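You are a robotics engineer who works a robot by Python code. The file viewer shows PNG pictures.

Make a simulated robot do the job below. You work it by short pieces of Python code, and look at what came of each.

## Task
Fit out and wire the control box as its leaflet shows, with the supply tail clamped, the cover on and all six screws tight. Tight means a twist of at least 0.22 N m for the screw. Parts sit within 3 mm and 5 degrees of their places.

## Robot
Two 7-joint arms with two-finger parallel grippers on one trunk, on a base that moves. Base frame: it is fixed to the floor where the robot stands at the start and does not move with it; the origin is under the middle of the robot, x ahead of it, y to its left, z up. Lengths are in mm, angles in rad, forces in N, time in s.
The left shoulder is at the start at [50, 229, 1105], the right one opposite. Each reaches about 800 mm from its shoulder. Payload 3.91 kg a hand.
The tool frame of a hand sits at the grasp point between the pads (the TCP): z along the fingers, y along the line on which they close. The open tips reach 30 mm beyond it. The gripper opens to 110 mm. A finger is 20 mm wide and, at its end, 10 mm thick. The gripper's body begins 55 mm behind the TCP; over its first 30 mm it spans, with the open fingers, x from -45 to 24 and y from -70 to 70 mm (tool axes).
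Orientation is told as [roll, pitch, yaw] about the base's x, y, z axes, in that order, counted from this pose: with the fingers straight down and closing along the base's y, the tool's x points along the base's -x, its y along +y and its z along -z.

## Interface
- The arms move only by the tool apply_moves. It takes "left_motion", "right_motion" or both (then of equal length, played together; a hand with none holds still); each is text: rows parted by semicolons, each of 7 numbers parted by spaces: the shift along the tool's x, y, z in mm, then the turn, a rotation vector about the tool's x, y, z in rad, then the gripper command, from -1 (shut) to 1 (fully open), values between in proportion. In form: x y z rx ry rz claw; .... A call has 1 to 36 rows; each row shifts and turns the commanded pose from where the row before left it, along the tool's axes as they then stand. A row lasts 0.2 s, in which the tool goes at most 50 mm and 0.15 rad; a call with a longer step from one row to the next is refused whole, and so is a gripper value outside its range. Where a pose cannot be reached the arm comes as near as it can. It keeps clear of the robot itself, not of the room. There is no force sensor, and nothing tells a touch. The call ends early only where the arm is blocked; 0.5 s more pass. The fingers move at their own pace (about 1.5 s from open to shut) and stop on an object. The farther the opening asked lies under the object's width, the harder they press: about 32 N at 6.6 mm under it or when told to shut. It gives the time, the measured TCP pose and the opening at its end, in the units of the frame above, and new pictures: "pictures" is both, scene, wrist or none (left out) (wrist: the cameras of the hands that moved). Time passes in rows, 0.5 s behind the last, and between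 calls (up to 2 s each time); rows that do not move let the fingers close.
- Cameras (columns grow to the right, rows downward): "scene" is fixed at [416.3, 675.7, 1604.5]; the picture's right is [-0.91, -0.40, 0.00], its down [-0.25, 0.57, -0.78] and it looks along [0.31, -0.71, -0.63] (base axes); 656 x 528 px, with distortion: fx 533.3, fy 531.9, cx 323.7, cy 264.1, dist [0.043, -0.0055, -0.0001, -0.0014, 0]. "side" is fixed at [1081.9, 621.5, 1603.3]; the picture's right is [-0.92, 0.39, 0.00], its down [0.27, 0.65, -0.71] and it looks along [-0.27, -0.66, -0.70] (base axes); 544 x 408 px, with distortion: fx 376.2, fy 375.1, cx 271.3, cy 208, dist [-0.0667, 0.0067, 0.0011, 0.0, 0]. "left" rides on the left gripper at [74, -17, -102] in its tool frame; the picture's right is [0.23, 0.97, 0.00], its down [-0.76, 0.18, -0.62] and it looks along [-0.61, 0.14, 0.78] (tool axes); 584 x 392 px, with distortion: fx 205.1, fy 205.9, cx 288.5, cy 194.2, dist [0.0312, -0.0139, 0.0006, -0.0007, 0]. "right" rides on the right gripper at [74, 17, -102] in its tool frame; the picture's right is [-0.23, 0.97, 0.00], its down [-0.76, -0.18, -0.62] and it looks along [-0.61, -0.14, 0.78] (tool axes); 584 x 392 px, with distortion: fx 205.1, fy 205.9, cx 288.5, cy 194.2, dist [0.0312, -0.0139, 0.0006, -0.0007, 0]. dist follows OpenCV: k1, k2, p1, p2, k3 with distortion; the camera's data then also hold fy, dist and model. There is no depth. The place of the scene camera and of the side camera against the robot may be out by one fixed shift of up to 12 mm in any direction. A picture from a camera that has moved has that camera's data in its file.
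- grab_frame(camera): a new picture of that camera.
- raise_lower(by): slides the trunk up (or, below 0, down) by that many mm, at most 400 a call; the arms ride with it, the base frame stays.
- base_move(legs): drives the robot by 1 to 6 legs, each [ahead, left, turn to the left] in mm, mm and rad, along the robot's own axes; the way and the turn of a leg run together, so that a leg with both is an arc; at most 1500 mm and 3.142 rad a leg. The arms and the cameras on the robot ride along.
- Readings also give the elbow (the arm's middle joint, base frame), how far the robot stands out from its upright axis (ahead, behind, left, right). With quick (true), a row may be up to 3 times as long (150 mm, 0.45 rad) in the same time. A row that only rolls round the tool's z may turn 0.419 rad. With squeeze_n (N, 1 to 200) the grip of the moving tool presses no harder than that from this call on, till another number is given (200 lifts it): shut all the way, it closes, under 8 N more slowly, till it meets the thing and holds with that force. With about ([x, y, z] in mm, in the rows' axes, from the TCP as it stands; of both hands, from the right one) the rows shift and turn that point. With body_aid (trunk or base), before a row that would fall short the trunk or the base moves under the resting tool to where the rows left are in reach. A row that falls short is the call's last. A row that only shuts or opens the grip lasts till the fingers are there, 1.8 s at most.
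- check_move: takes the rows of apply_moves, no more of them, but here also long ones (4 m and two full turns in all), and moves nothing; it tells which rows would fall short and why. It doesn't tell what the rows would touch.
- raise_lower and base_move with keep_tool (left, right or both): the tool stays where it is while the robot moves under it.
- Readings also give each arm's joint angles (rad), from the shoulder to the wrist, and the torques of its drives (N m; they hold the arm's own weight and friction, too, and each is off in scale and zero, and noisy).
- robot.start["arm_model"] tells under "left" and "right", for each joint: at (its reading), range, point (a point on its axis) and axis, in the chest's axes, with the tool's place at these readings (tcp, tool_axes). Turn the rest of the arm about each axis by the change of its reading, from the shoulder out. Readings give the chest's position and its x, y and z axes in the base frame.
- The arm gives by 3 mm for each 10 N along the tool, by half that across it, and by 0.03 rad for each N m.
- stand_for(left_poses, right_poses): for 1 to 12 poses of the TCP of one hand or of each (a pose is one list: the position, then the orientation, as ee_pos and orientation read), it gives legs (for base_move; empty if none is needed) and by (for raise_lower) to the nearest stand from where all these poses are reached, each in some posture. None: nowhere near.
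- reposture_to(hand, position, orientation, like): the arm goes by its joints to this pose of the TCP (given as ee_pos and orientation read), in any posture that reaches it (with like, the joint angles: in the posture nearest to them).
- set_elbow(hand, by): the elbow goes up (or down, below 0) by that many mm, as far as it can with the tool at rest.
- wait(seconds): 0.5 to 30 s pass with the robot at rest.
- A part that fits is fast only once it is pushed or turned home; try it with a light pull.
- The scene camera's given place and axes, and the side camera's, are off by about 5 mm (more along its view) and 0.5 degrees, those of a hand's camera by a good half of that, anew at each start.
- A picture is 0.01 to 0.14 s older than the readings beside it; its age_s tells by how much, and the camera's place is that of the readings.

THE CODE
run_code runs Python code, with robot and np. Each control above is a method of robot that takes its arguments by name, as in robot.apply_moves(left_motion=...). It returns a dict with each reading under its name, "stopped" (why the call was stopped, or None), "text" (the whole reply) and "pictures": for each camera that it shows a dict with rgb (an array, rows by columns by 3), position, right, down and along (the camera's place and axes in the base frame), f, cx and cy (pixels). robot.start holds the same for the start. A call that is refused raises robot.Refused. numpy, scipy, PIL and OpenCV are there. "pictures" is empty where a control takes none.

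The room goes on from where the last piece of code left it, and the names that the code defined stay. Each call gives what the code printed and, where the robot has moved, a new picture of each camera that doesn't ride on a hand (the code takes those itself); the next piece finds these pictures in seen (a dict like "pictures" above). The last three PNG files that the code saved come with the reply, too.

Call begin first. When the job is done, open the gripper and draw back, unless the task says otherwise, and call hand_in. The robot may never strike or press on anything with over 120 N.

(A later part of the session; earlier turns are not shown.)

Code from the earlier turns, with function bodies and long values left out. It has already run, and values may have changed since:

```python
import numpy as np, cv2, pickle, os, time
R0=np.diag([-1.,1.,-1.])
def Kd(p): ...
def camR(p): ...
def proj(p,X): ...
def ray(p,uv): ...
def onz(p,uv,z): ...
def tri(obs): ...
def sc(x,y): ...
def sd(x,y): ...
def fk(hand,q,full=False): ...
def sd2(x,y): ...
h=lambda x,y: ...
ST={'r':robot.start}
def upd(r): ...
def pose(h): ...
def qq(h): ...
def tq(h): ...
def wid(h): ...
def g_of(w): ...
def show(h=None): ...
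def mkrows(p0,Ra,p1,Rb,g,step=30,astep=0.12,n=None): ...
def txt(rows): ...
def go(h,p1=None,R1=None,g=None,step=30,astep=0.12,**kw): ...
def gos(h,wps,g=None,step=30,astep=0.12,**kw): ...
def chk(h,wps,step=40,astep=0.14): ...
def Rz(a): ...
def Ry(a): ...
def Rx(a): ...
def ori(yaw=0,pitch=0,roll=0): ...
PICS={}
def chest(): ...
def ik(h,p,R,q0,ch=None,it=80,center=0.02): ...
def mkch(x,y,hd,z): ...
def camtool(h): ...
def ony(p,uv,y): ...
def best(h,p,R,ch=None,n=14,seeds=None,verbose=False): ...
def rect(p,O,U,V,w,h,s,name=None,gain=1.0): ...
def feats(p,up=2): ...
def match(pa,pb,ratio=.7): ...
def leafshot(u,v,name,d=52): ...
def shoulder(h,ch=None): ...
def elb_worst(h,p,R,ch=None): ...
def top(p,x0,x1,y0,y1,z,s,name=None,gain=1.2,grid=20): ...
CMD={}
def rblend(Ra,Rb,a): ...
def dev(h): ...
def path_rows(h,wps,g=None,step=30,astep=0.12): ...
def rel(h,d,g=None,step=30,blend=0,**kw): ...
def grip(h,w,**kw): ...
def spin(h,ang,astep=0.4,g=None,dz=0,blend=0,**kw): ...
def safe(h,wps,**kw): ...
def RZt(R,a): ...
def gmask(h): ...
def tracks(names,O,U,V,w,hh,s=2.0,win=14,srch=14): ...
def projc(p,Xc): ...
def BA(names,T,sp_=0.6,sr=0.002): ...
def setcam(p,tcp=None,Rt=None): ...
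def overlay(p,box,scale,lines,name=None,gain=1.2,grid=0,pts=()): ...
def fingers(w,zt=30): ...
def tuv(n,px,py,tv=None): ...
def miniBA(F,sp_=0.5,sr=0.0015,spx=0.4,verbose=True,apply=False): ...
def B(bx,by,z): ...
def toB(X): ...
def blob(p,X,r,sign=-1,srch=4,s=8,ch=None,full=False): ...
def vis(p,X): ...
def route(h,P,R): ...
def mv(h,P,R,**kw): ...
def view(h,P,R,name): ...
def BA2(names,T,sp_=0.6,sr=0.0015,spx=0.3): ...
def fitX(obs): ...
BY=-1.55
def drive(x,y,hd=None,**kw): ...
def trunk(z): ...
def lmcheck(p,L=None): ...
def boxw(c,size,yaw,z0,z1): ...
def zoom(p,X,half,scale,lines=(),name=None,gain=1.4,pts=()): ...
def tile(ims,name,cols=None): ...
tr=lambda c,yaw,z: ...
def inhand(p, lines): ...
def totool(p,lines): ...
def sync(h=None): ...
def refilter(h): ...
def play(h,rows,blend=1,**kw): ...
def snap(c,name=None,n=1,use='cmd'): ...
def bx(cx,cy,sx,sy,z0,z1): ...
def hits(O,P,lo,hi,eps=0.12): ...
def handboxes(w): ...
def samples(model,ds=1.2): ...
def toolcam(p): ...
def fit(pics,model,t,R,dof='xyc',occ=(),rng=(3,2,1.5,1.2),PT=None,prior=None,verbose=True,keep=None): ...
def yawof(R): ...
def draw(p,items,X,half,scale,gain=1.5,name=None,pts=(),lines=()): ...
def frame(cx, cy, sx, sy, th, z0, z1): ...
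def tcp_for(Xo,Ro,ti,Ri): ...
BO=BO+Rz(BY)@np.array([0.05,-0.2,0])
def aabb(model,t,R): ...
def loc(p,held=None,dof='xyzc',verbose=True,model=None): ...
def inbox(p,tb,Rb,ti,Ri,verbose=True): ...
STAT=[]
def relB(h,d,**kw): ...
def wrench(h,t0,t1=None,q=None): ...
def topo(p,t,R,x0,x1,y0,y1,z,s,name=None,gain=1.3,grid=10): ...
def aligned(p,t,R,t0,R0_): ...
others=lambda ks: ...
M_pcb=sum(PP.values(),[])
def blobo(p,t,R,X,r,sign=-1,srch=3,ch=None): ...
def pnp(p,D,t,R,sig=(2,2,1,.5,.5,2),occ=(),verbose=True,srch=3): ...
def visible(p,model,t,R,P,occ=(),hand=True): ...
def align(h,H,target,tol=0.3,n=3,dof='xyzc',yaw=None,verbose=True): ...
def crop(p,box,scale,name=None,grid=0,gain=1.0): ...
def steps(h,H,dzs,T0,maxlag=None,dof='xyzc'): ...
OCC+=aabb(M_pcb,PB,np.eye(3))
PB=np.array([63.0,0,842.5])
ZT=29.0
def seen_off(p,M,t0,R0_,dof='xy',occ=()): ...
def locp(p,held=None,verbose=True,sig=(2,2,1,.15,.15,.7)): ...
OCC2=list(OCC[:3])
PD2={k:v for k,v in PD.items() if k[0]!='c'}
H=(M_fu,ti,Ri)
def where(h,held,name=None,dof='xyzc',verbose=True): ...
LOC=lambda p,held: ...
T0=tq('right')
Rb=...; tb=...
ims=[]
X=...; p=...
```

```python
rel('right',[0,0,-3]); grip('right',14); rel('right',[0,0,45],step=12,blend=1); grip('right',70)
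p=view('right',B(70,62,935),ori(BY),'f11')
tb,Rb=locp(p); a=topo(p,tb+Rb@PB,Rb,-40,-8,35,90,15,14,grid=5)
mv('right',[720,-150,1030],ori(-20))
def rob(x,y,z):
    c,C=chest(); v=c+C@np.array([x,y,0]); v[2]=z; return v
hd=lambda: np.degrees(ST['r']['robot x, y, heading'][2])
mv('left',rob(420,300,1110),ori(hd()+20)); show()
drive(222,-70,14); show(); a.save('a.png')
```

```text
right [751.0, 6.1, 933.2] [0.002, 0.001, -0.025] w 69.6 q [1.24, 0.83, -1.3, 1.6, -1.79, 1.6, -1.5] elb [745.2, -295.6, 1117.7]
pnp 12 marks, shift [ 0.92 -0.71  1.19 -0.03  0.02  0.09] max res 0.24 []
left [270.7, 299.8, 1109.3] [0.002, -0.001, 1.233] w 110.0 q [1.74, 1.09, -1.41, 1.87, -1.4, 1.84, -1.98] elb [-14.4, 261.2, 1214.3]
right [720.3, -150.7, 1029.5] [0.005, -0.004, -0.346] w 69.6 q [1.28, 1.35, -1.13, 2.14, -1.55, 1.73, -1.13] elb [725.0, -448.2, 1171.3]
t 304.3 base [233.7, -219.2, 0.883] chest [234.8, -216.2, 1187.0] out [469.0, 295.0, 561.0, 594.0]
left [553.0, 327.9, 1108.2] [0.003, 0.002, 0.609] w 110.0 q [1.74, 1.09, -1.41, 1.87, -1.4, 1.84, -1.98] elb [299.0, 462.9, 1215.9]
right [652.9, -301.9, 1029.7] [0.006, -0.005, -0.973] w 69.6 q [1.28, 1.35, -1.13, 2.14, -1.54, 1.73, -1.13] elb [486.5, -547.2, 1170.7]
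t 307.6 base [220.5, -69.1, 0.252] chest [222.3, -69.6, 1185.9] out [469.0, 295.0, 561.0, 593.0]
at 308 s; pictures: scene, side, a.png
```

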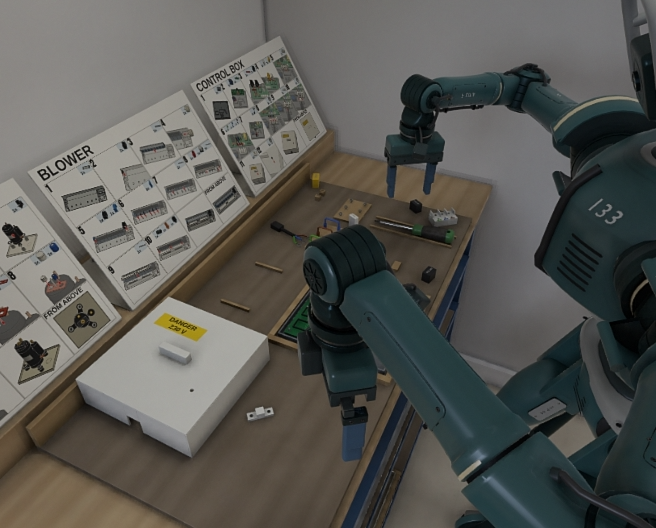

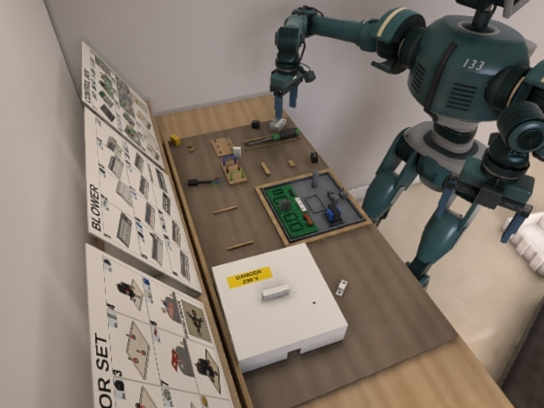

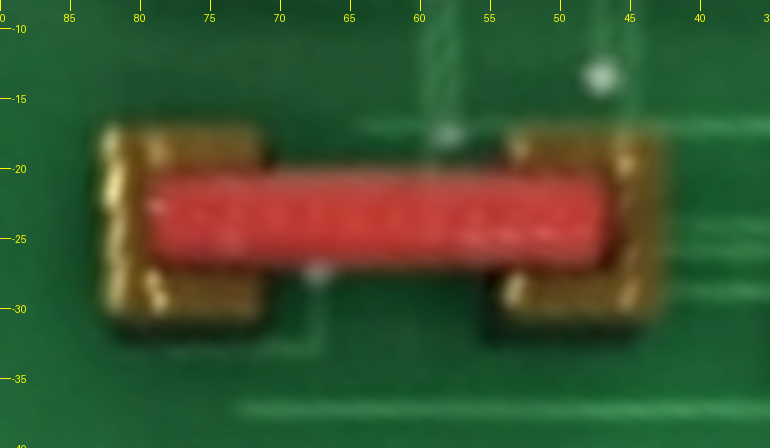

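```python
OCC2+=aabb([bx(-23.7,62.2,7,32,12,18.5)],PB,np.eye(3)); OCC+=OCC2[-1:]
grip('right',90)
view('right',[680,-470,935],ori(0),'r1')
view('right',[620,-470,935],ori(0),'r2')
view('right',[610,-450,935],ori(-90),'r3')
view('right',[600,-490,935],ori(-180),'r4')
view('right',[560,-260,935],ori(-180),'r5')
view('right',[580,-260,935],ori(-90),'r6')
view('right',[600,-250,935],ori(0),'r7')
tile([top(PICS[n],640,710,-530,-460,860,8,None,2.0,10) for n in['r1','r3','r4']],'a.png')
tile([top(PICS[n],540,610,-280,-210,860,8,None,2.0,10) for n in['r5','r6','r7']],'b.png')
tile([top(PICS[n],545,645,-525,-425,851,8,None,1.0,10) for n in['r1','r2','r3','r4']],'c.png',2)
```

```text
right [681.7, -468.9, 935.4] [0.0, -0.004, -0.002] w 89.9 q [1.04, 1.63, -1.26, 1.82, -1.6, 1.35, -2.69] elb [405.9, -579.6, 1190.6]
right [619.2, -471.1, 936.4] [0.005, 0.007, -0.002] w 89.9 q [1.12, 1.8, -1.42, 2.02, -1.6, 1.27, -2.66] elb [358.5, -587.2, 1218.5]
right [610.1, -449.9, 935.0] [-0.001, 0.001, -1.577] w 89.9 q [1.13, 1.8, -1.44, 2.1, -1.64, 1.26, -1.0] elb [356.6, -583.6, 1222.3]
right [599.7, -490.0, 935.6] [0.002, -0.001, 3.142] w 89.9 q [1.09, 1.89, -1.44, 2.05, -1.59, 1.22, 0.42] elb [337.2, -587.8, 1226.9]
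right [561.7, -260.6, 936.8] [0.004, 0.0, -3.141] w 89.9 q [1.08, 1.35, -1.33, 2.45, -1.82, 1.51, 1.35] elb [475.6, -548.0, 1150.4]
right [579.6, -259.3, 935.8] [0.001, -0.001, -1.571] w 89.9 q [1.08, 1.32, -1.31, 2.39, -1.8, 1.51, -0.26] elb [483.4, -542.4, 1147.9]
right [598.2, -250.9, 935.6] [0.0, 0.002, 0.006] w 89.9 q [1.24, 1.27, -1.42, 2.33, -1.76, 1.51, -1.85] elb [505.4, -532.3, 1148.1]
at 327 s; pictures: scene, side, a.png, b.png, c.png
```

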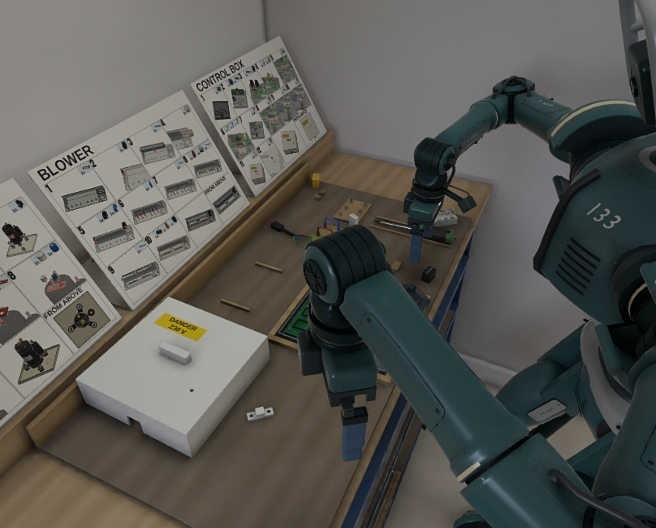

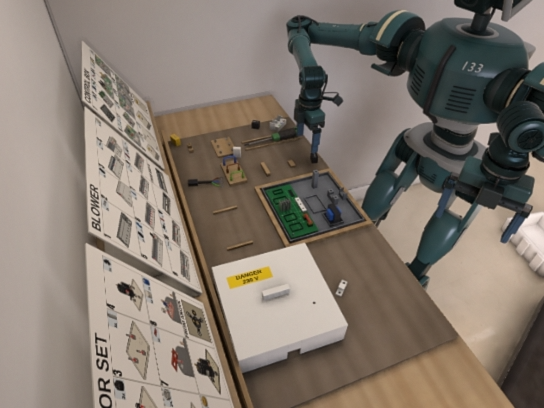

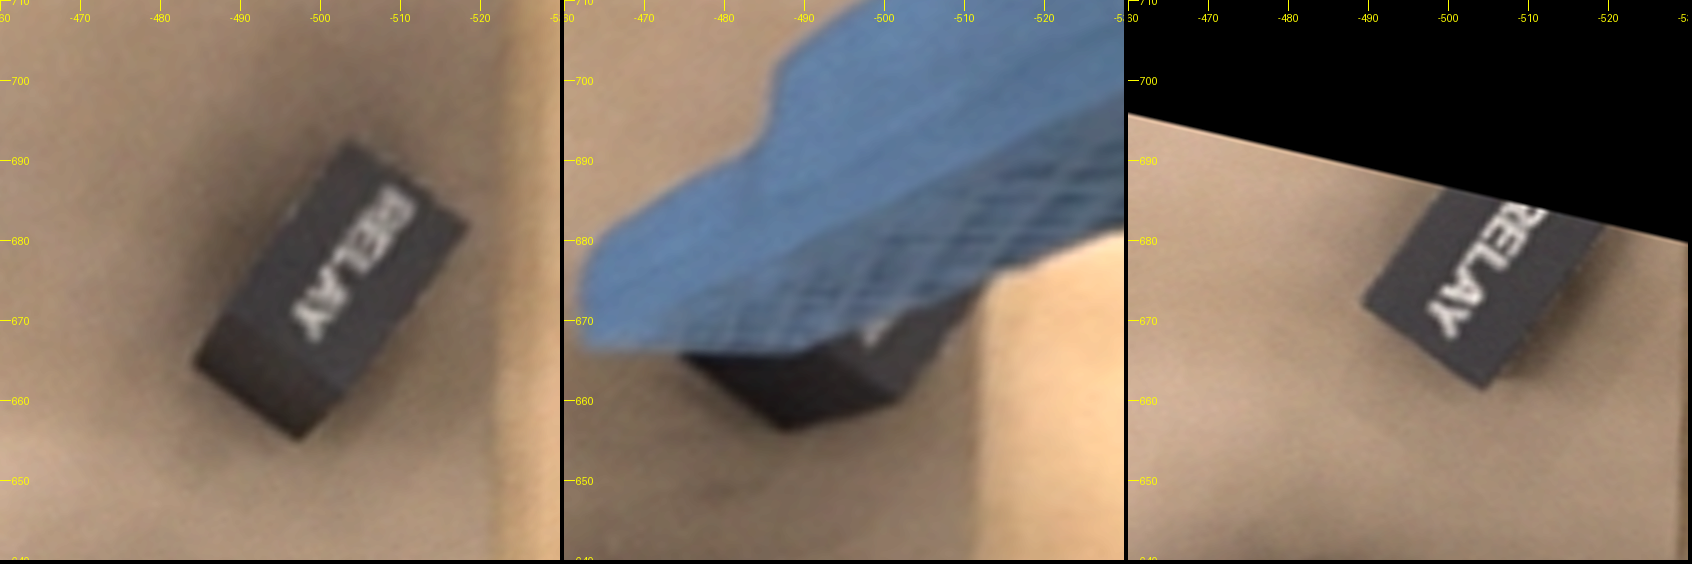

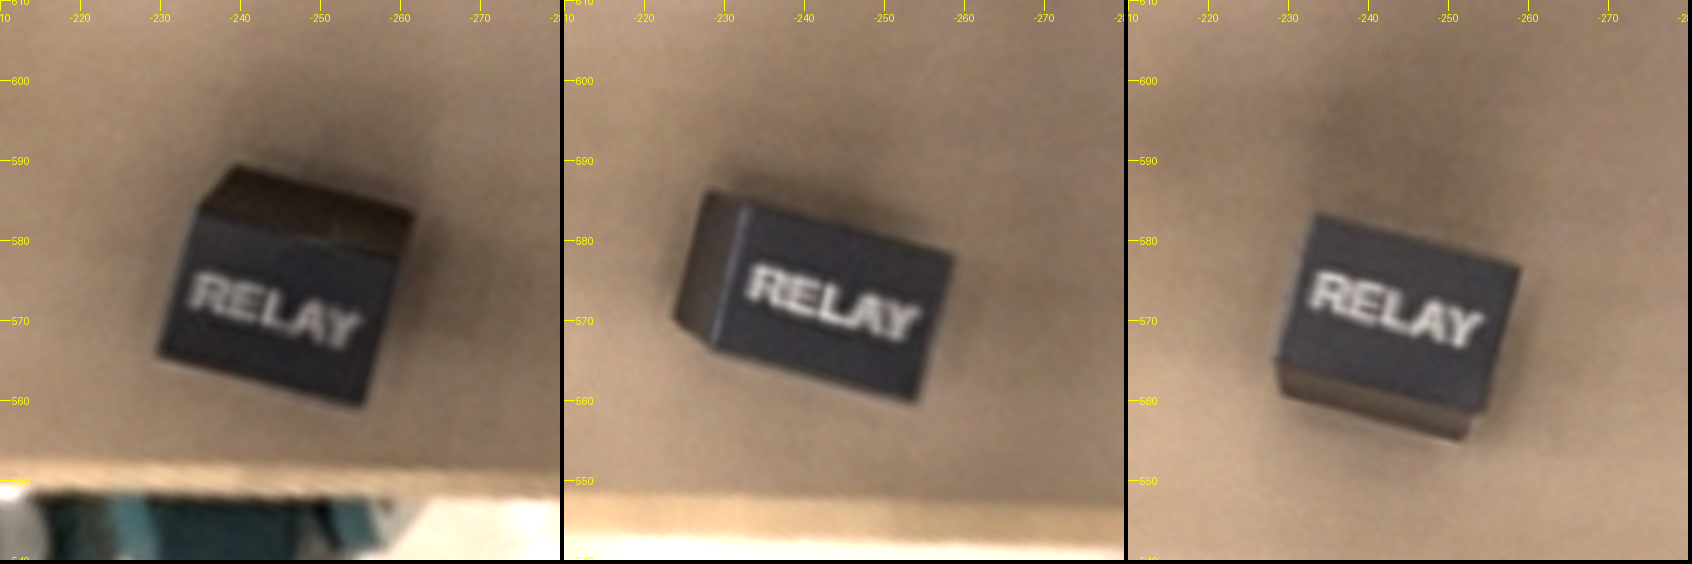

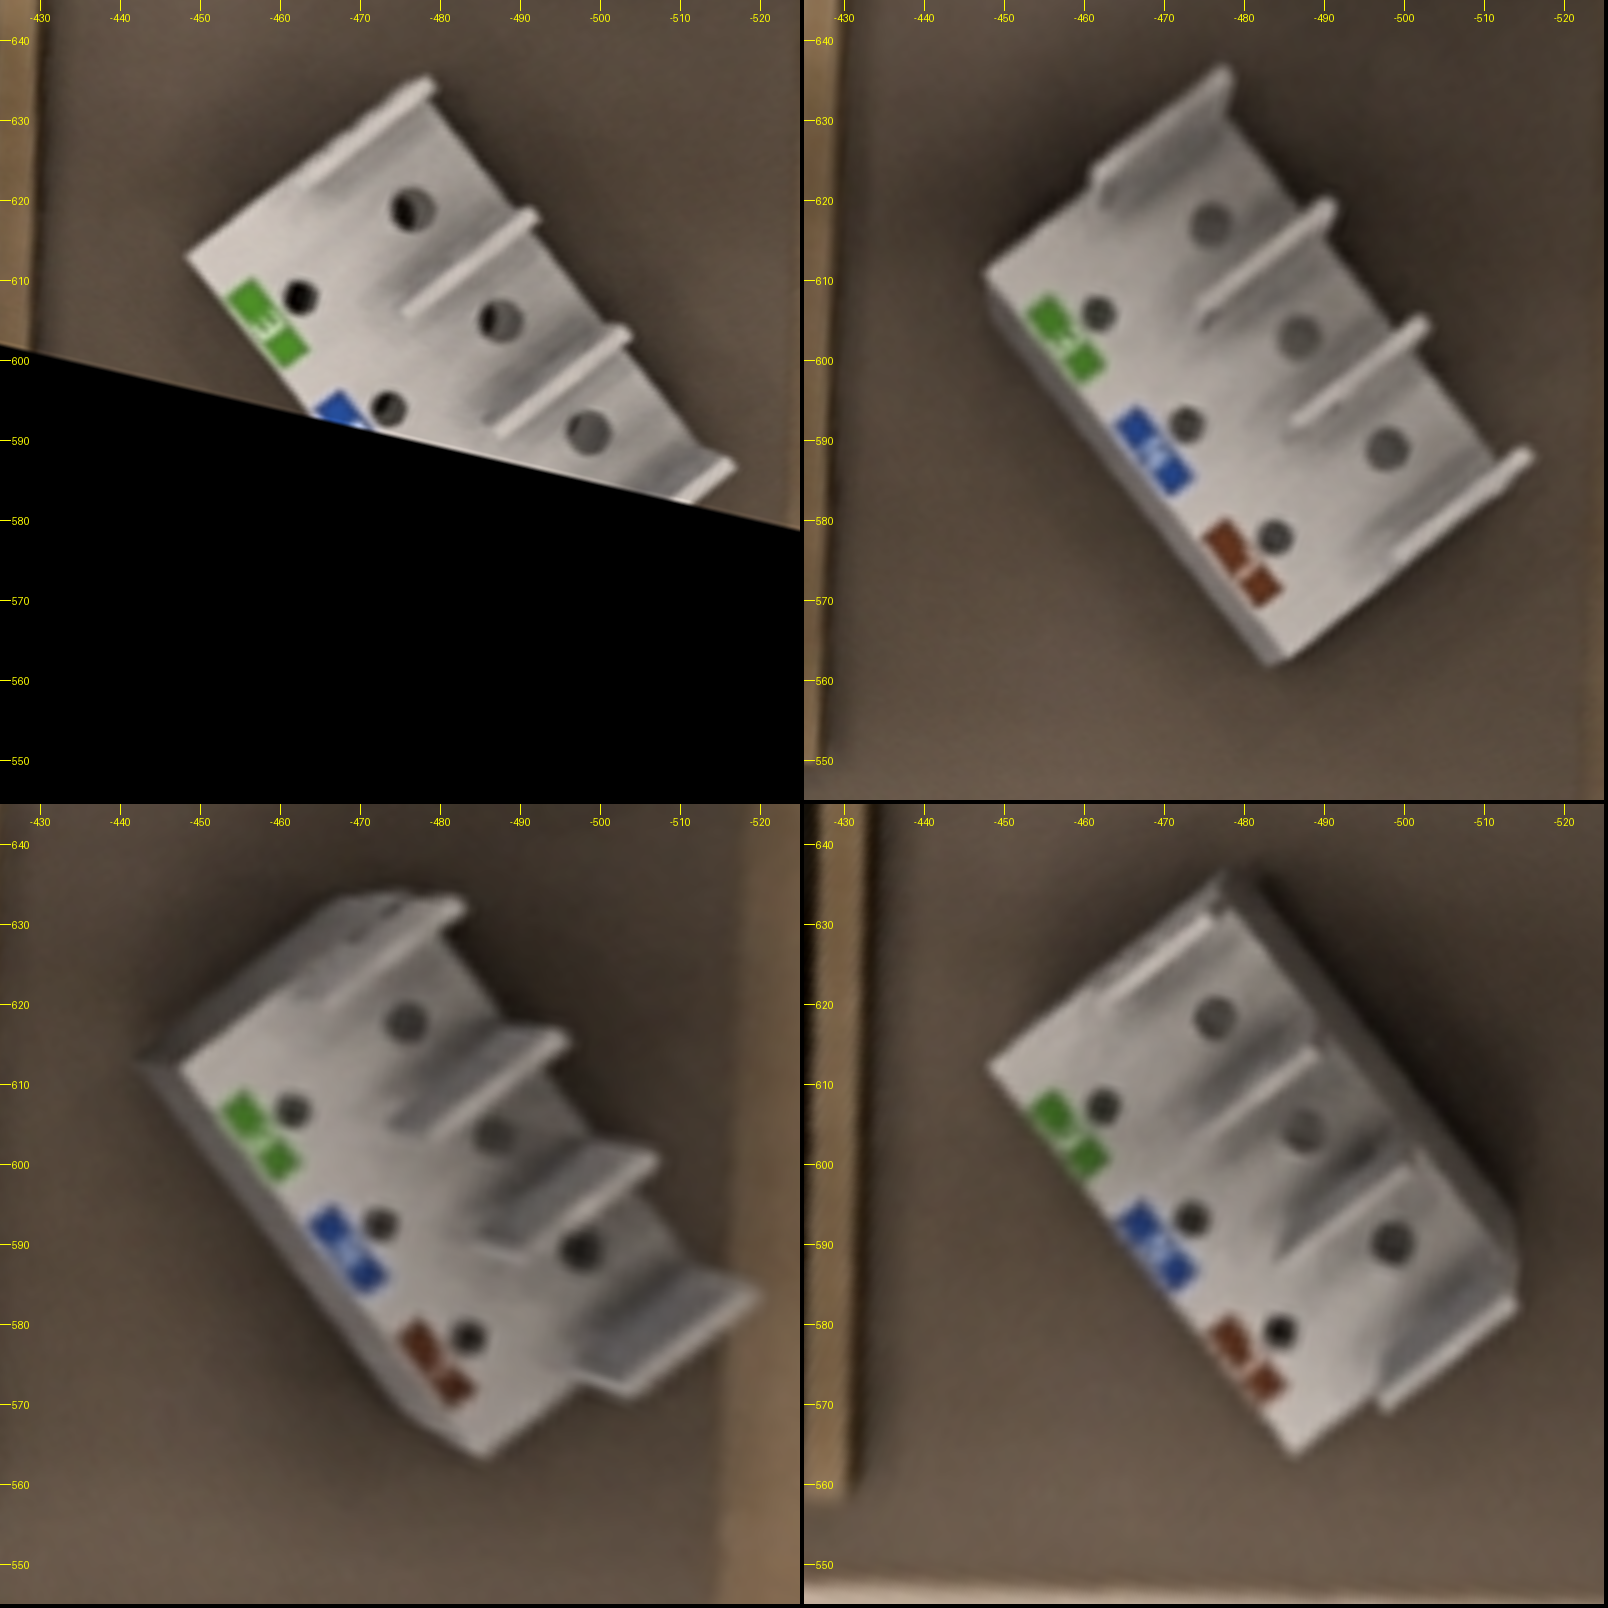

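```python
def fitsize(pics,size,t,R,it=2):
    size=np.array(size,float); t=np.array(t,float)
    for k in range(it):
        M=[bx(0,0,size[0],size[1],0,size[2])]; t,R=fit(pics,M,t,R,'xyc',verbose=False)
        for a in range(3):
            ends=[]
            for side in((0,1) if a<2 else (1,)):
                v=M[0][side][a]; t2,_=fit(pics,M,t,R,'xyz'[a],verbose=False,keep=lambda P:np.abs(P[:,a]-v)<1e-6,rng=(1.5,1.2)); ends.append((R.T@(t2-t))[a])
            size[a]+=ends[-1]-(ends[0] if a<2 else 0)
    print('size',size.round(2),'t',t.round(2),'yaw',round(yawof(R),2)); return size,t,R
s,tB,RB=fitsize([PICS[n] for n in['r5','r6','r7']],(26,18.5,27),[571.3,-243.8,832.5],Rz(76))
s1,tA,RA=fitsize([PICS[n] for n in['r1','r2','r4']],(26,18.5,27),[676.7,-503.6,832.5],Rz(-35))
M_re=[bx(0,0,26,18.4,0,26.5)]
tile([draw(PICS[n],[(M_re,tB,RB)],tB,30,8,2.0) for n in['r5','r6','r7']],'a.png')
```

```text
size [26.96 18.76 26.63] t [ 571.19 -244.3   832.5 ] yaw 74.88
size [24.73 19.26 24.  ] t [ 676.92 -504.1   832.5 ] yaw -36.35
at 327 s; pictures: a.png
```

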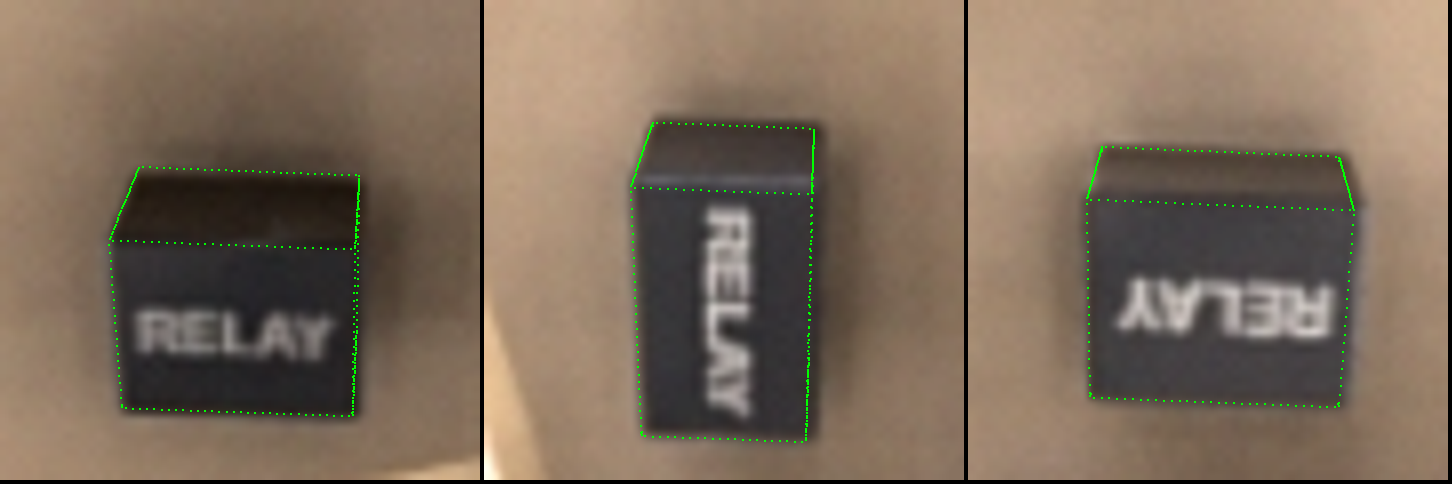

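```python
def pick(M,t,R,tip,wopen,hyaw=0,off=(0,0,0),occ=(),top=None,name='pk',lift=60,h='right',corr=True,close=0):
    """grip object (t,R) with the fingertips `tip` mm over its origin; hyaw: hand yaw against the object"""
    top=top if top is not None else max(hi[2] for lo,hi in M)
    def goal(t,R): return t+R@np.array([off[0],off[1],tip+ZT]),ori(yawof(R)+hyaw)
    if abs(wid(h)-wopen)>1: grip(h,wopen)
    P,Rh=goal(t,R); dz=top-tip+6
    if mv(h,P+[0,0,dz+45],Rh) is None: raise RuntimeError('reach')
    go(h,P+[0,0,dz],Rh,step=10)
    p=snap(h,name+'0'); t1,R1=fit(p,M,t,R,'xyc',occ=occ); print('  yaw',round(yawof(R1),2))
    if np.linalg.norm(t1-t)>3: raise RuntimeError('far off')
    P,Rh=goal(t1,rblend(R,R1,.6)); go(h,CMD[h][0]+P-p['tcp'],Rh,step=5,blend=0)
    p=snap(h,name+'1'); t2,R2=fit(p,M,t1,R1,'xyc',occ=occ); e=goal(t2,R2)[0]-p['tcp']; print('  left over',e.round(2),round(yawof(R2),2))
    if corr and np.abs(e[:2]).max()>0.6 and np.abs(e[:2]).max()<2.5: rel(h,[e[0],e[1],0])
    grip(h,close); p=snap(h,name+'2'); print('  width',wid(h))
    rel(h,[0,0,10],step=4); rel(h,[0,0,lift-10],step=12,blend=1); print('  width',wid(h))
    q=snap(h,name+'3'); Pg,Rg=goal(t2,R2); ti=Rg.T@(t2-Pg); Ri=Rg.T@R2
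    ti1,Ri1=fit(toolcam(q),M,ti,Ri,'xyc',occ=occ); print('  in hand',ti1.round(2),'shift',(ti1-ti).round(2),'yaw',round(yawof(Ri.T@Ri1),2))
    return ti1,Ri1,q
M_re=[bx(0,0,26.8,18.8,0,26.2)]
ti,Ri,q=pick(M_re,tB,Rz(-105.1),10,32,name='re',lift=90)
draw(toolcam(q),[(M_re,ti,Ri)],[0,0,25],45,8,2.0,'a.png');
```

```text
fit t [ 572.61 -244.28  832.5 ] n 106 / 175 res 0.31
  yaw -105.53
fit t [ 572.18 -244.74  832.5 ] n 95 / 175 res 0.37
  left over [-0.41  0.02  0.22] -105.66
  width 18.9
  width 18.8
fit t [-0.24 -0.18 39.  ] n 50 / 94 res 0.37
  in hand [-0.24 -0.18 39.  ] shift [-0.24 -0.18  0.  ] yaw -3.43
at 338 s; pictures: scene, side, a.png
```

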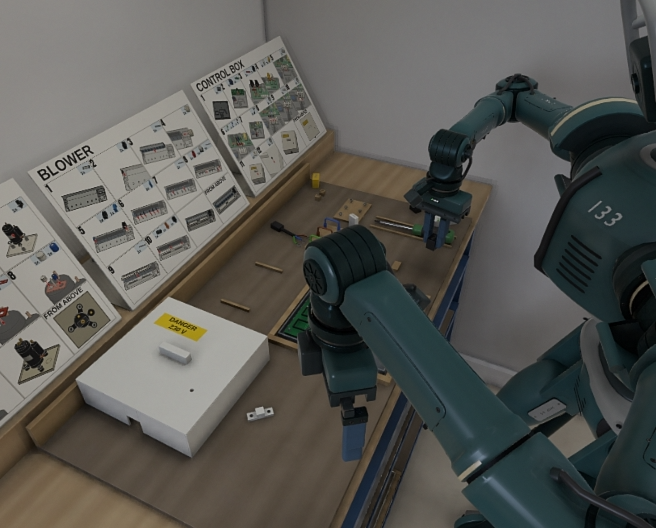

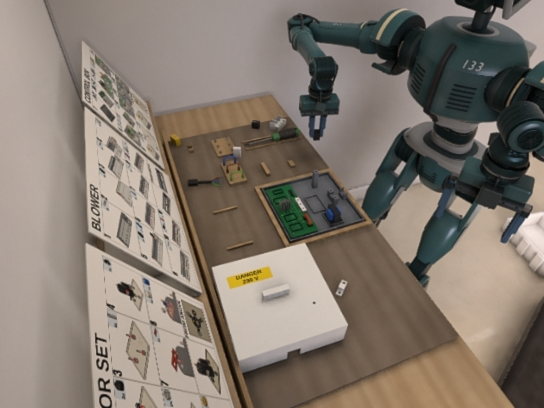

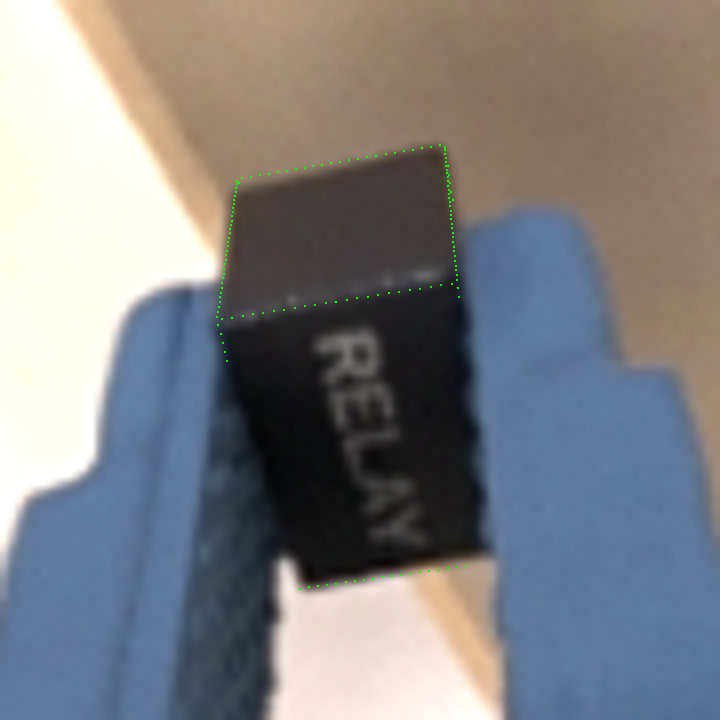

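```python
Rn=R0.T
tile([topo(toolcam(PICS['re%d'%i]),np.array([0,0,39.]),Rn,-26,20,-16,16,z,13,gain=2.2,grid=4) for z in(26.2,0) for i in(1,2,3)],'a.png',3)
```

```text
at 338 s; pictures: a.png
```

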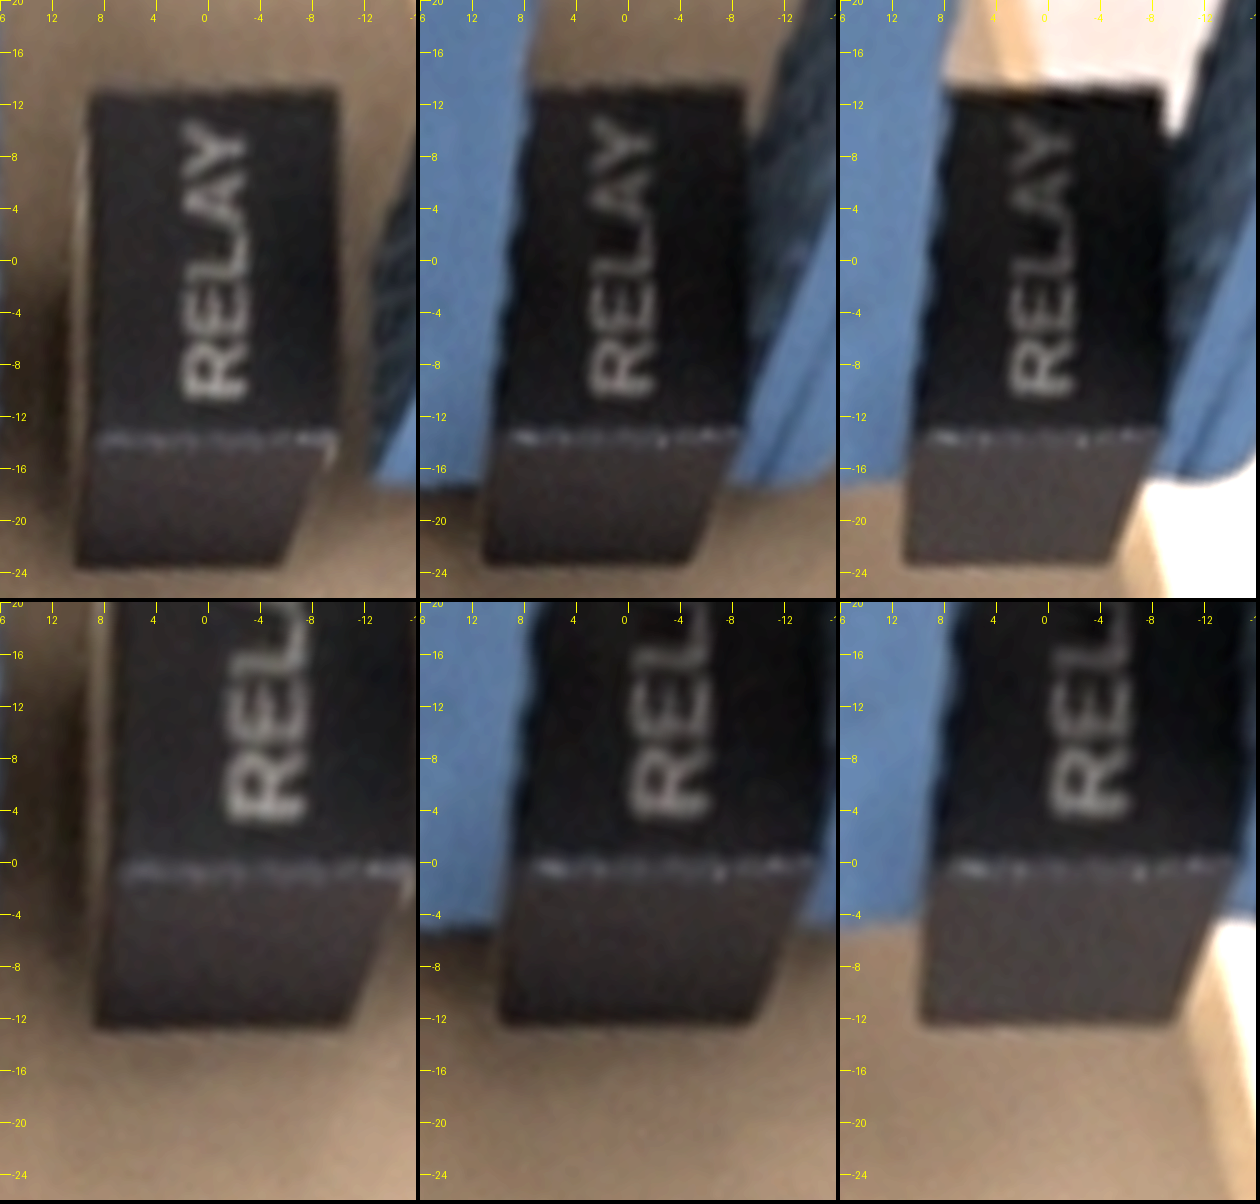

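```python
def LOCauto(p,held):
    occ=list(M_pcb)+[(lo-PB,hi-PB) for lo,hi in OCC2]
    if held is not None: occ+=aabb(held[0],toB(p['tcp']+p['Rt']@held[1])-PB,Rz(BY).T@p['Rt']@held[2])
    n=sum(visible(p,[],B(*PB),Rz(BY),v[0][None]+[0,0,.3],occ)[0] for v in PD2.values()); p['nm']=n
    return locp(p,held,False) if n>=5 else loc(p,held,'xyzc',False)
LOC=LOCauto
def hover(H,X,Ro=None,dz=9,via=None,h='right',yaw=0,safe_z=975):
    M,ti,Ri=H; Ro=Rz(BY) if Ro is None else Ro
    P,R=tcp_for(B(*X)+[0,0,dz],Ro,ti,Ri)
    if mv(h,[P[0],P[1],safe_z],R) is None: raise RuntimeError('reach')
    go(h,P+[0,0,22],R,step=15); p,Xn,Rn=where(h,H); d=np.array(X)+[0,0,dz]-Xn
    relB(h,[d[0],d[1],-22],step=6)
    return align(h,H,np.array(X)+[0,0,dz],yaw=yaw)
def seat(H,X,Xn,h='right',fmax=13,pull=2.5,extra=6):
    T0=tq(h); left=Xn[2]-X[2]; gone=0; ok=False
    while gone<left+extra:
        dz=min(2.0,left+extra-gone+.01); gone+=dz
        rel(h,[0,0,-dz],step=2); p,Xc,R=where(h,H,verbose=False); F,M=wrench(h,T0); lag=(p['meas'][0]-p['cmd'][0])[2]
        print('down %.1f'%gone,'part',Xc.round(2),'yaw %.2f'%yawof(R),'lagm %.1f'%lag,'F',F.round(1),'M',M.round(2))
        if F[2]<-fmax or lag>fmax*.3+1: break
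    return p,Xc,T0,gone
def pulltest(H,T0,up,h='right',pull=2.5):
    rel(h,[0,0,up],step=3); F0,_=wrench(h,T0); p0,X0,_=where(h,H,verbose=False)
    rel(h,[0,0,pull],step=2); p,X,R=where(h,H,verbose=False); F,M=wrench(h,T0)
    print('neutral F',F0.round(1),X0.round(2),'pull F',F.round(1),'part',X.round(2),'lagm %.1f'%(p['meas'][0]-p['cmd'][0])[2]); rel(h,[0,0,-pull],step=3)
    return p
ti=np.array([0.1,0.25,39.]); Ri=R0.T; M_re=[bx(0,0,27,19.3,0,26.2)]; H=(M_re,ti,Ri)
XT=PB+[14.1,69.9,2]
p,Xn,Rn=hover(H,XT,dz=8); tb,Rb=p['box']; print(p['nm'])
tile([draw(p,[(M_pcb,tb+Rb@PB,Rb)],B(*XT),(50,40),8,1.8),topo(p,tb+Rb@PB,Rb,-12,20,50,90,6.5,16,gain=1.8,grid=2)],'a.png')
```

```text
part [ 76.69  71.87 874.91] yaw 0.14 | true-cmd [-0.27  1.79  0.42] true-meas [-0.14  0.11  0.61] w 18.8
part [ 77.94  68.43 852.74] yaw 0.10 | true-cmd [0.5  0.3  0.24] true-meas [0.08 0.84 0.14] w 18.8
part [ 76.96  70.15 852.56] yaw 0.12 | true-cmd [0.41 0.52 0.31] true-meas [ 0.59 -0.34 -0.94] w 18.8
13
at 345 s; pictures: scene, side, a.png
```

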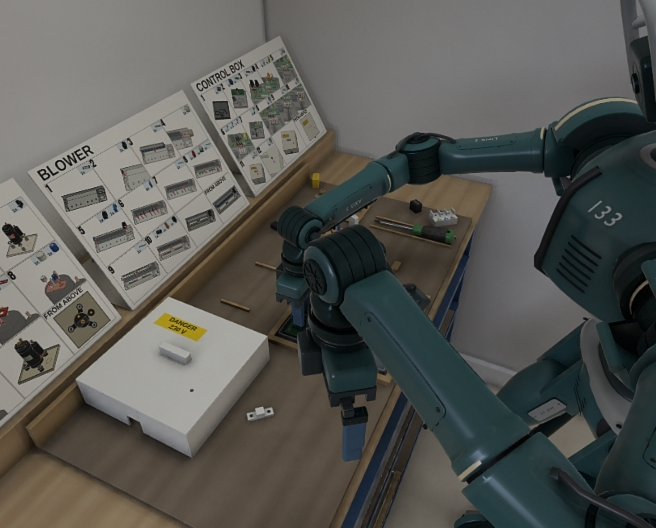

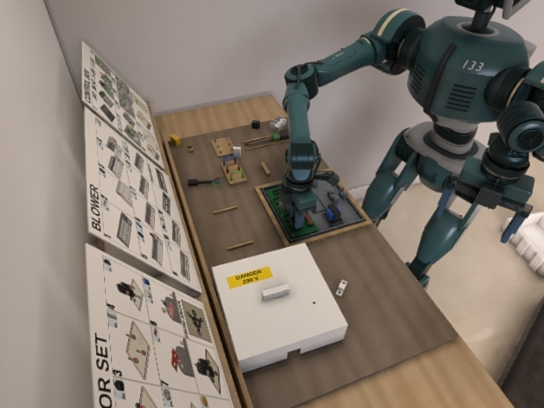

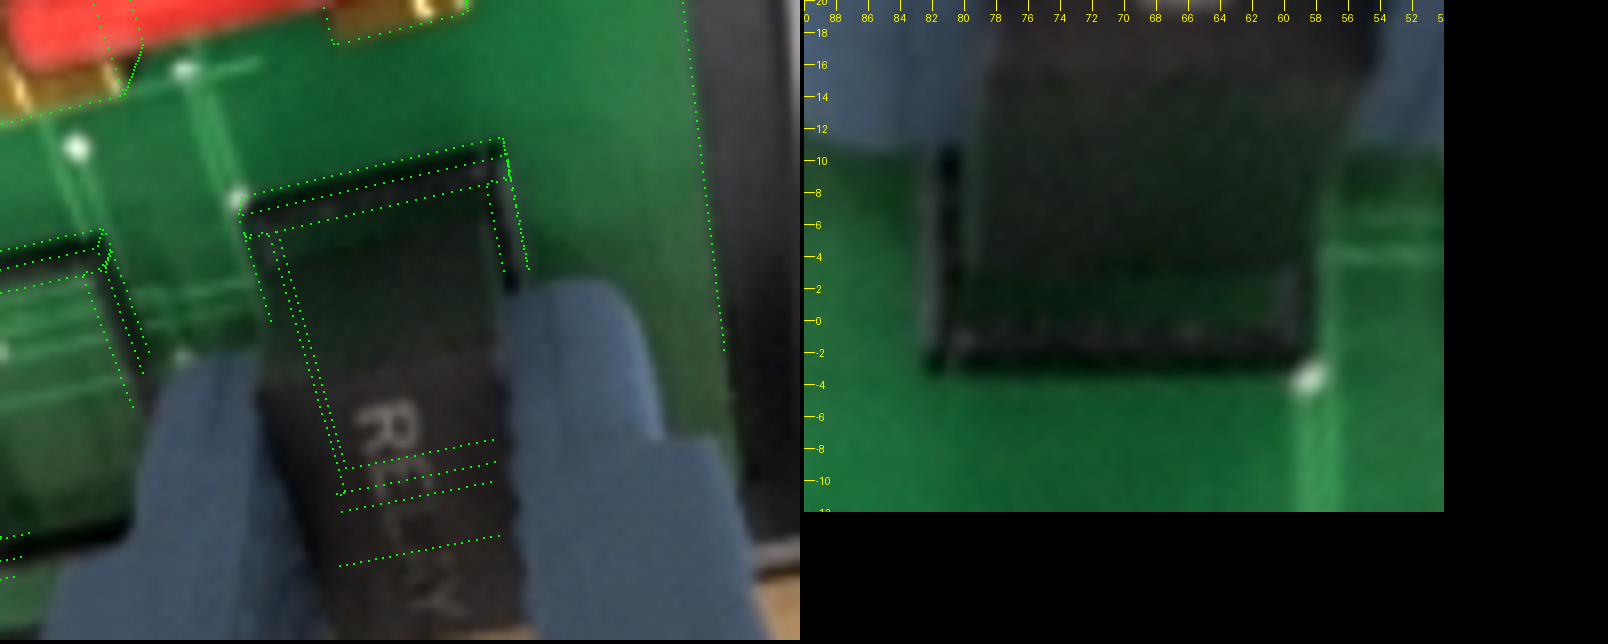

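```python
p,Xc,T0,gone=seat(H,XT,Xn)
zoom(p,B(*XT),(50,40),8,[],'a.png',2.0);
```

```text
down 2.0 part [ 76.99  70.22 850.75] yaw 0.07 lagm 1.0 F [-0.2  0.3 -0.5] M [ 0.01 -0.07  0.09]
down 4.0 part [ 76.96  70.35 848.69] yaw 0.10 lagm 0.6 F [-0.   0.2 -0.4] M [ 0.04 -0.06  0.07]
down 6.0 part [ 76.95  70.41 846.45] yaw 0.08 lagm -1.1 F [-0.2  0.4 -0.4] M [-0.01 -0.06  0.09]
down 8.0 part [ 76.75  70.49 844.25] yaw 0.09 lagm -0.5 F [ 0.3  0.4 -0.5] M [-0.01  0.03  0.06]
down 10.0 part [ 76.7   70.15 843.41] yaw 0.12 lagm 1.4 F [-0.5  1.5 -5.2] M [-0.08 -0.22  0.04]
down 12.0 part [ 76.56  70.17 843.74] yaw 0.11 lagm 3.4 F [-1.   1.4 -9.6] M [ 0.03 -0.41  0.05]
down 14.0 part [ 76.58  70.13 843.72] yaw 0.12 lagm 5.3 F [  0.8   1.1 -13.4] M [ 0.37 -0.42  0.11]
at 348 s; pictures: scene, side, a.png
```

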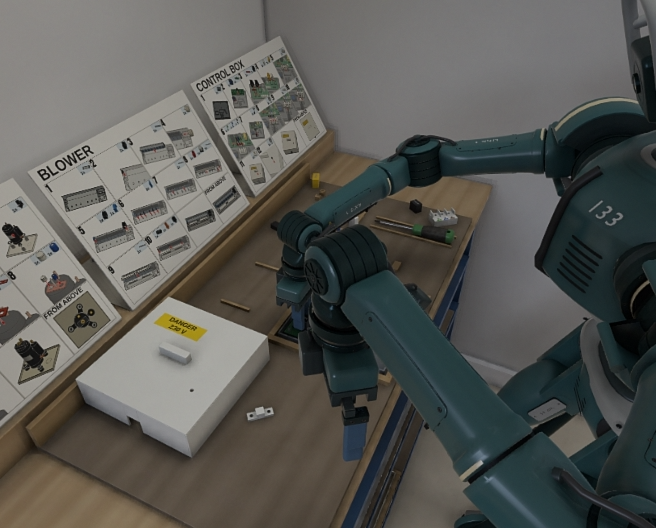

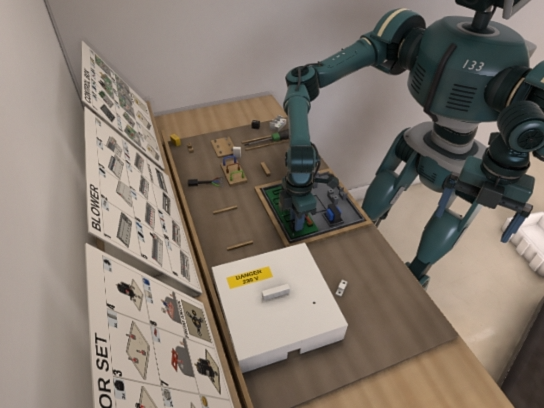

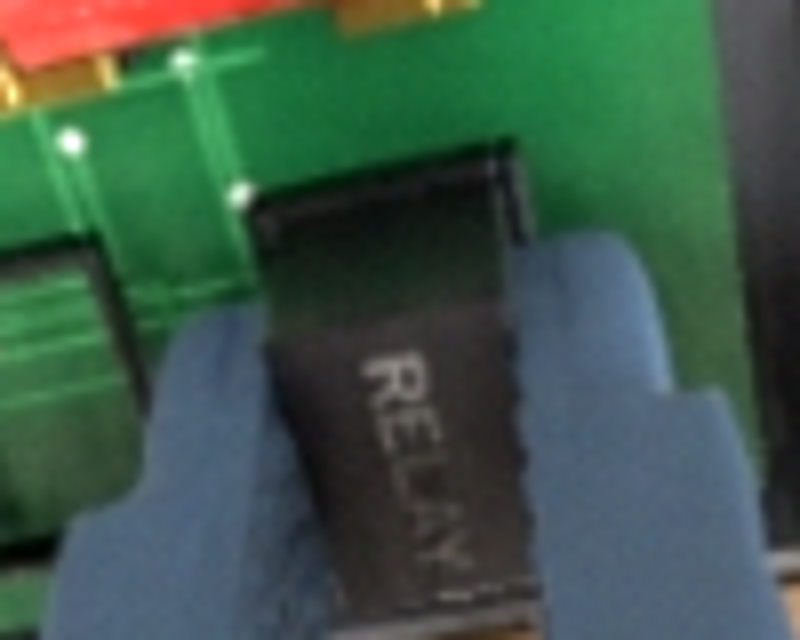

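```python
pulltest(H,T0,5.2)
grip('right',25); rel('right',[0,0,25],step=8); rel('right',[0,0,70],blend=1)
OCC2+=aabb(M_re,XT,np.eye(3)); OCC+=OCC2[-1:]
_pick=pick
import inspect
def pick(M,t,R,tip,wopen,hyaw=0,off=(0,0,0),occ=(),top=None,name='pk',lift=60,h='right',corr=True,close=0):
    top=top if top is not None else max(hi[2] for lo,hi in M)
    def goal(t,R): return t+R@np.array([off[0],off[1],tip+ZT]),ori(yawof(R)+hyaw)
    if abs(wid(h)-wopen)>1: grip(h,wopen)
    P,Rh=goal(t,R); dz=top-tip+6
    if mv(h,[P[0],P[1],max(P[2]+dz+45,965)],Rh) is None: raise RuntimeError('reach')
    go(h,P+[0,0,dz],Rh,step=12)
    p=snap(h,name+'0'); t1,R1=fit(p,M,t,R,'xyc',occ=occ); print('  yaw',round(yawof(R1),2))
    if np.linalg.norm(t1-t)>3.5: raise RuntimeError('far off')
    R1=rblend(R,R1,.5); P,Rh=goal(t1,R1); go(h,CMD[h][0]+P-p['tcp'],Rh,step=5,blend=0)
    p=snap(h,name+'1'); t2,R2=fit(p,M,t1,R1,'xy',occ=occ); e=goal(t2,R2)[0]-p['tcp']; print('  left over',e.round(2))
    if corr and np.abs(e[:2]).max()>0.6 and np.abs(e[:2]).max()<2.5: rel(h,[e[0],e[1],0])
    grip(h,close); p=snap(h,name+'2'); print('  width',wid(h))
    rel(h,[0,0,10],step=4); rel(h,[0,0,lift-10],step=12,blend=1); print('  width',wid(h))
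    q=snap(h,name+'3'); Pg,Rg=goal(t2,R2); ti=Rg.T@(t2-Pg); Ri=Rg.T@R2
    ti1,Ri1=fit(toolcam(q),M,ti,Ri,'xy',occ=occ); print('  in hand',ti1.round(2),'shift',(ti1-ti).round(2))
    return ti1,Ri1,q
mv('right',[700,-300,975],ori(-110))
ti,Ri,q=pick(M_re,np.array([677,-503.8,832.5]),Rz(-216.0),10,32,name='rf',lift=100)
tile([topo(toolcam(PICS['rf%d'%i]),np.array([0,0,39.]),R0.T,-26,20,-16,16,26.2,13,gain=2.2,grid=4) for i in(1,2,3)],'a.png',3)
```

```text
neutral F [-1.6 -1.7  1.4] [ 76.58  70.09 843.63] pull F [-0.7 -1.9  2.7] part [ 76.51  70.21 843.93] lagm 0.4
fit t [ 677.03 -505.49  832.5 ] n 104 / 178 res 0.32
  yaw 143.03
fit t [ 677.16 -505.2   832.5 ] n 88 / 178 res 0.36
  left over [-0.24  0.11  0.09]
  width 18.6
  width 18.5
fit t [ 0.2   0.53 39.  ] n 64 / 101 res 0.3
  in hand [ 0.2   0.53 39.  ] shift [0.2  0.53 0.  ]
at 368 s; pictures: scene, side, a.png
```

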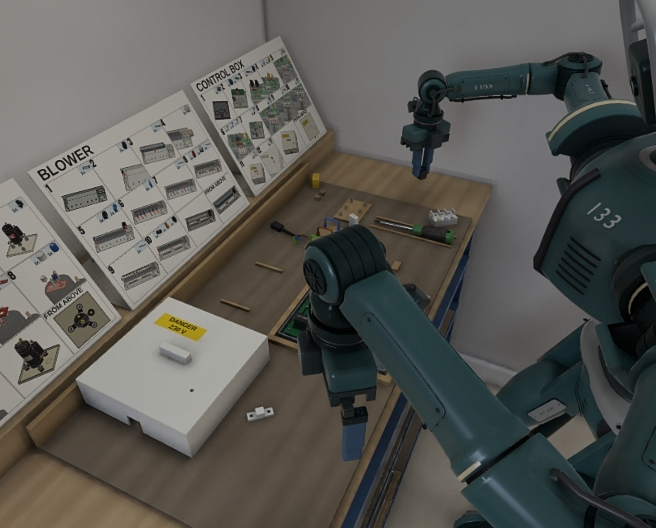

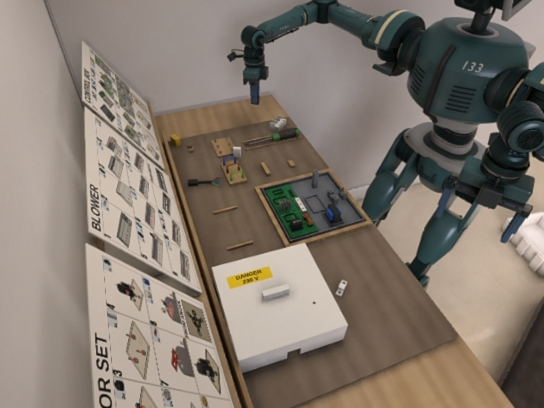

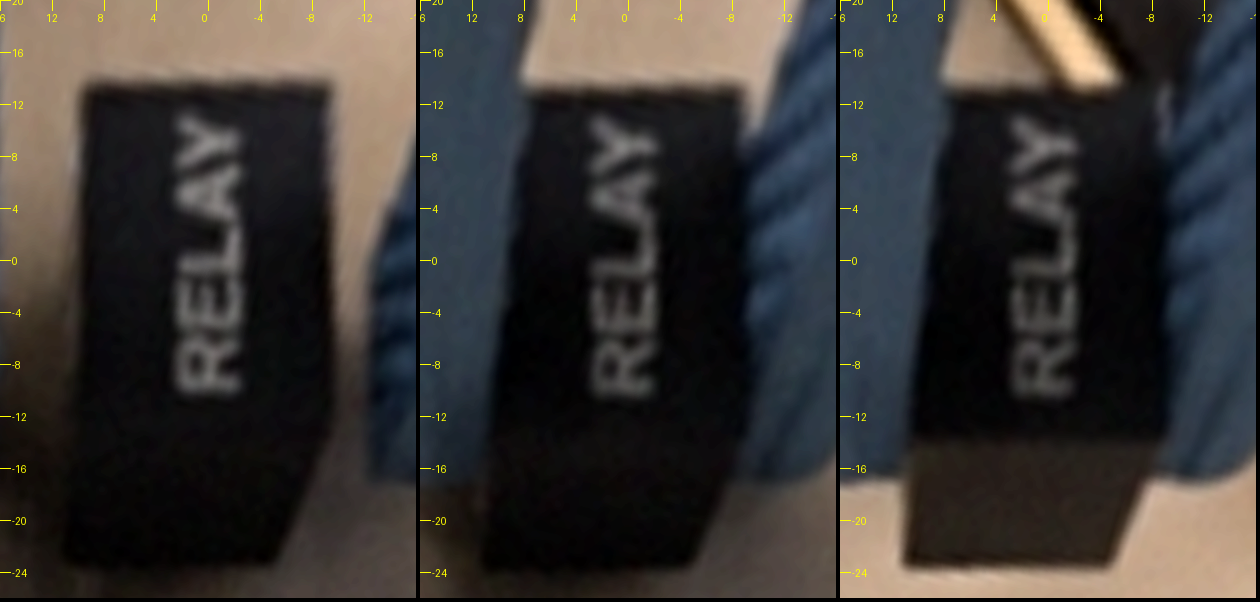

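```python
ti=np.array([0.1,0.25,39.]); Ri=R0.T; H=(M_re,ti,Ri)
XT=PB+[13.9,32.0,2]
mv('right',[700,-280,985],ori(-110))
p,Xn,Rn=hover(H,XT,dz=8); print(p['nm'])
a=zoom(p,B(*XT),(60,45),7,[],None,2.0)
if np.abs(Xn-XT)[:2].max()<0.5:
    p,Xc,T0,gone=seat(H,XT,Xn)
tile([a,zoom(p,B(*XT),(60,45),7,[],None,2.0)],'a.png')
```

```text
part [ 77.28  32.13 873.61] yaw 0.00 | true-cmd [ 0.28  0.13 -0.86] true-meas [-0.99 -0.88 -0.79] w 18.5
part [ 78.46  31.8  851.63] yaw -0.12 | true-cmd [ 1.83 -0.12 -0.85] true-meas [ 0.36 -0.05 -0.67] w 18.5
part [ 76.23  32.48 852.  ] yaw -0.05 | true-cmd [ 1.15  0.35 -1.35] true-meas [ 0.53  0.47 -0.  ] w 18.5
part [ 76.09  32.08 851.96] yaw -0.08 | true-cmd [ 0.48  0.36 -1.79] true-meas [0.3  0.27 0.06] w 18.5
part [ 76.98  31.71 852.55] yaw -0.08 | true-cmd [ 0.72  0.03 -1.63] true-meas [-0.02 -0.33 -1.15] w 18.5
12
down 2.0 part [ 77.64  31.42 851.08] yaw -0.13 lagm -0.9 F [-0.3  1.6 -1.2] M [-0.24 -0.25 -0.04]
down 4.0 part [ 77.68  31.49 848.92] yaw -0.10 lagm -1.1 F [-0.3  1.2 -1.1] M [-0.17 -0.25 -0.06]
down 6.0 part [ 77.22  32.44 846.5 ] yaw -0.09 lagm -0.7 F [-1.4 -1.   0.8] M [ 0.19 -0.26  0.  ]
down 8.0 part [ 77.51  31.85 845.39] yaw -0.08 lagm -0.9 F [ 0.5  2.1 -1.7] M [-0.34 -0.15 -0.01]
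down 10.0 part [ 77.53  31.73 843.66] yaw -0.10 lagm -1.3 F [-0.   1.3 -1.5] M [-0.19 -0.17 -0.02]
down 12.0 part [ 77.58  31.73 842.92] yaw -0.07 lagm 0.5 F [-1.3  0.1 -6.3] M [ 0.13 -0.6  -0.08]
down 14.0 part [ 77.26  31.95 842.72] yaw -0.13 lagm 2.6 F [  0.5   2.8 -11.5] M [-0.24 -0.3   0.  ]
down 14.1 part [ 77.26  31.97 842.74] yaw -0.12 lagm 2.7 F [-0.5  1.5 -9.9] M [-0.04 -0.32 -0.07]
at 382 s; pictures: scene, side, a.png
```

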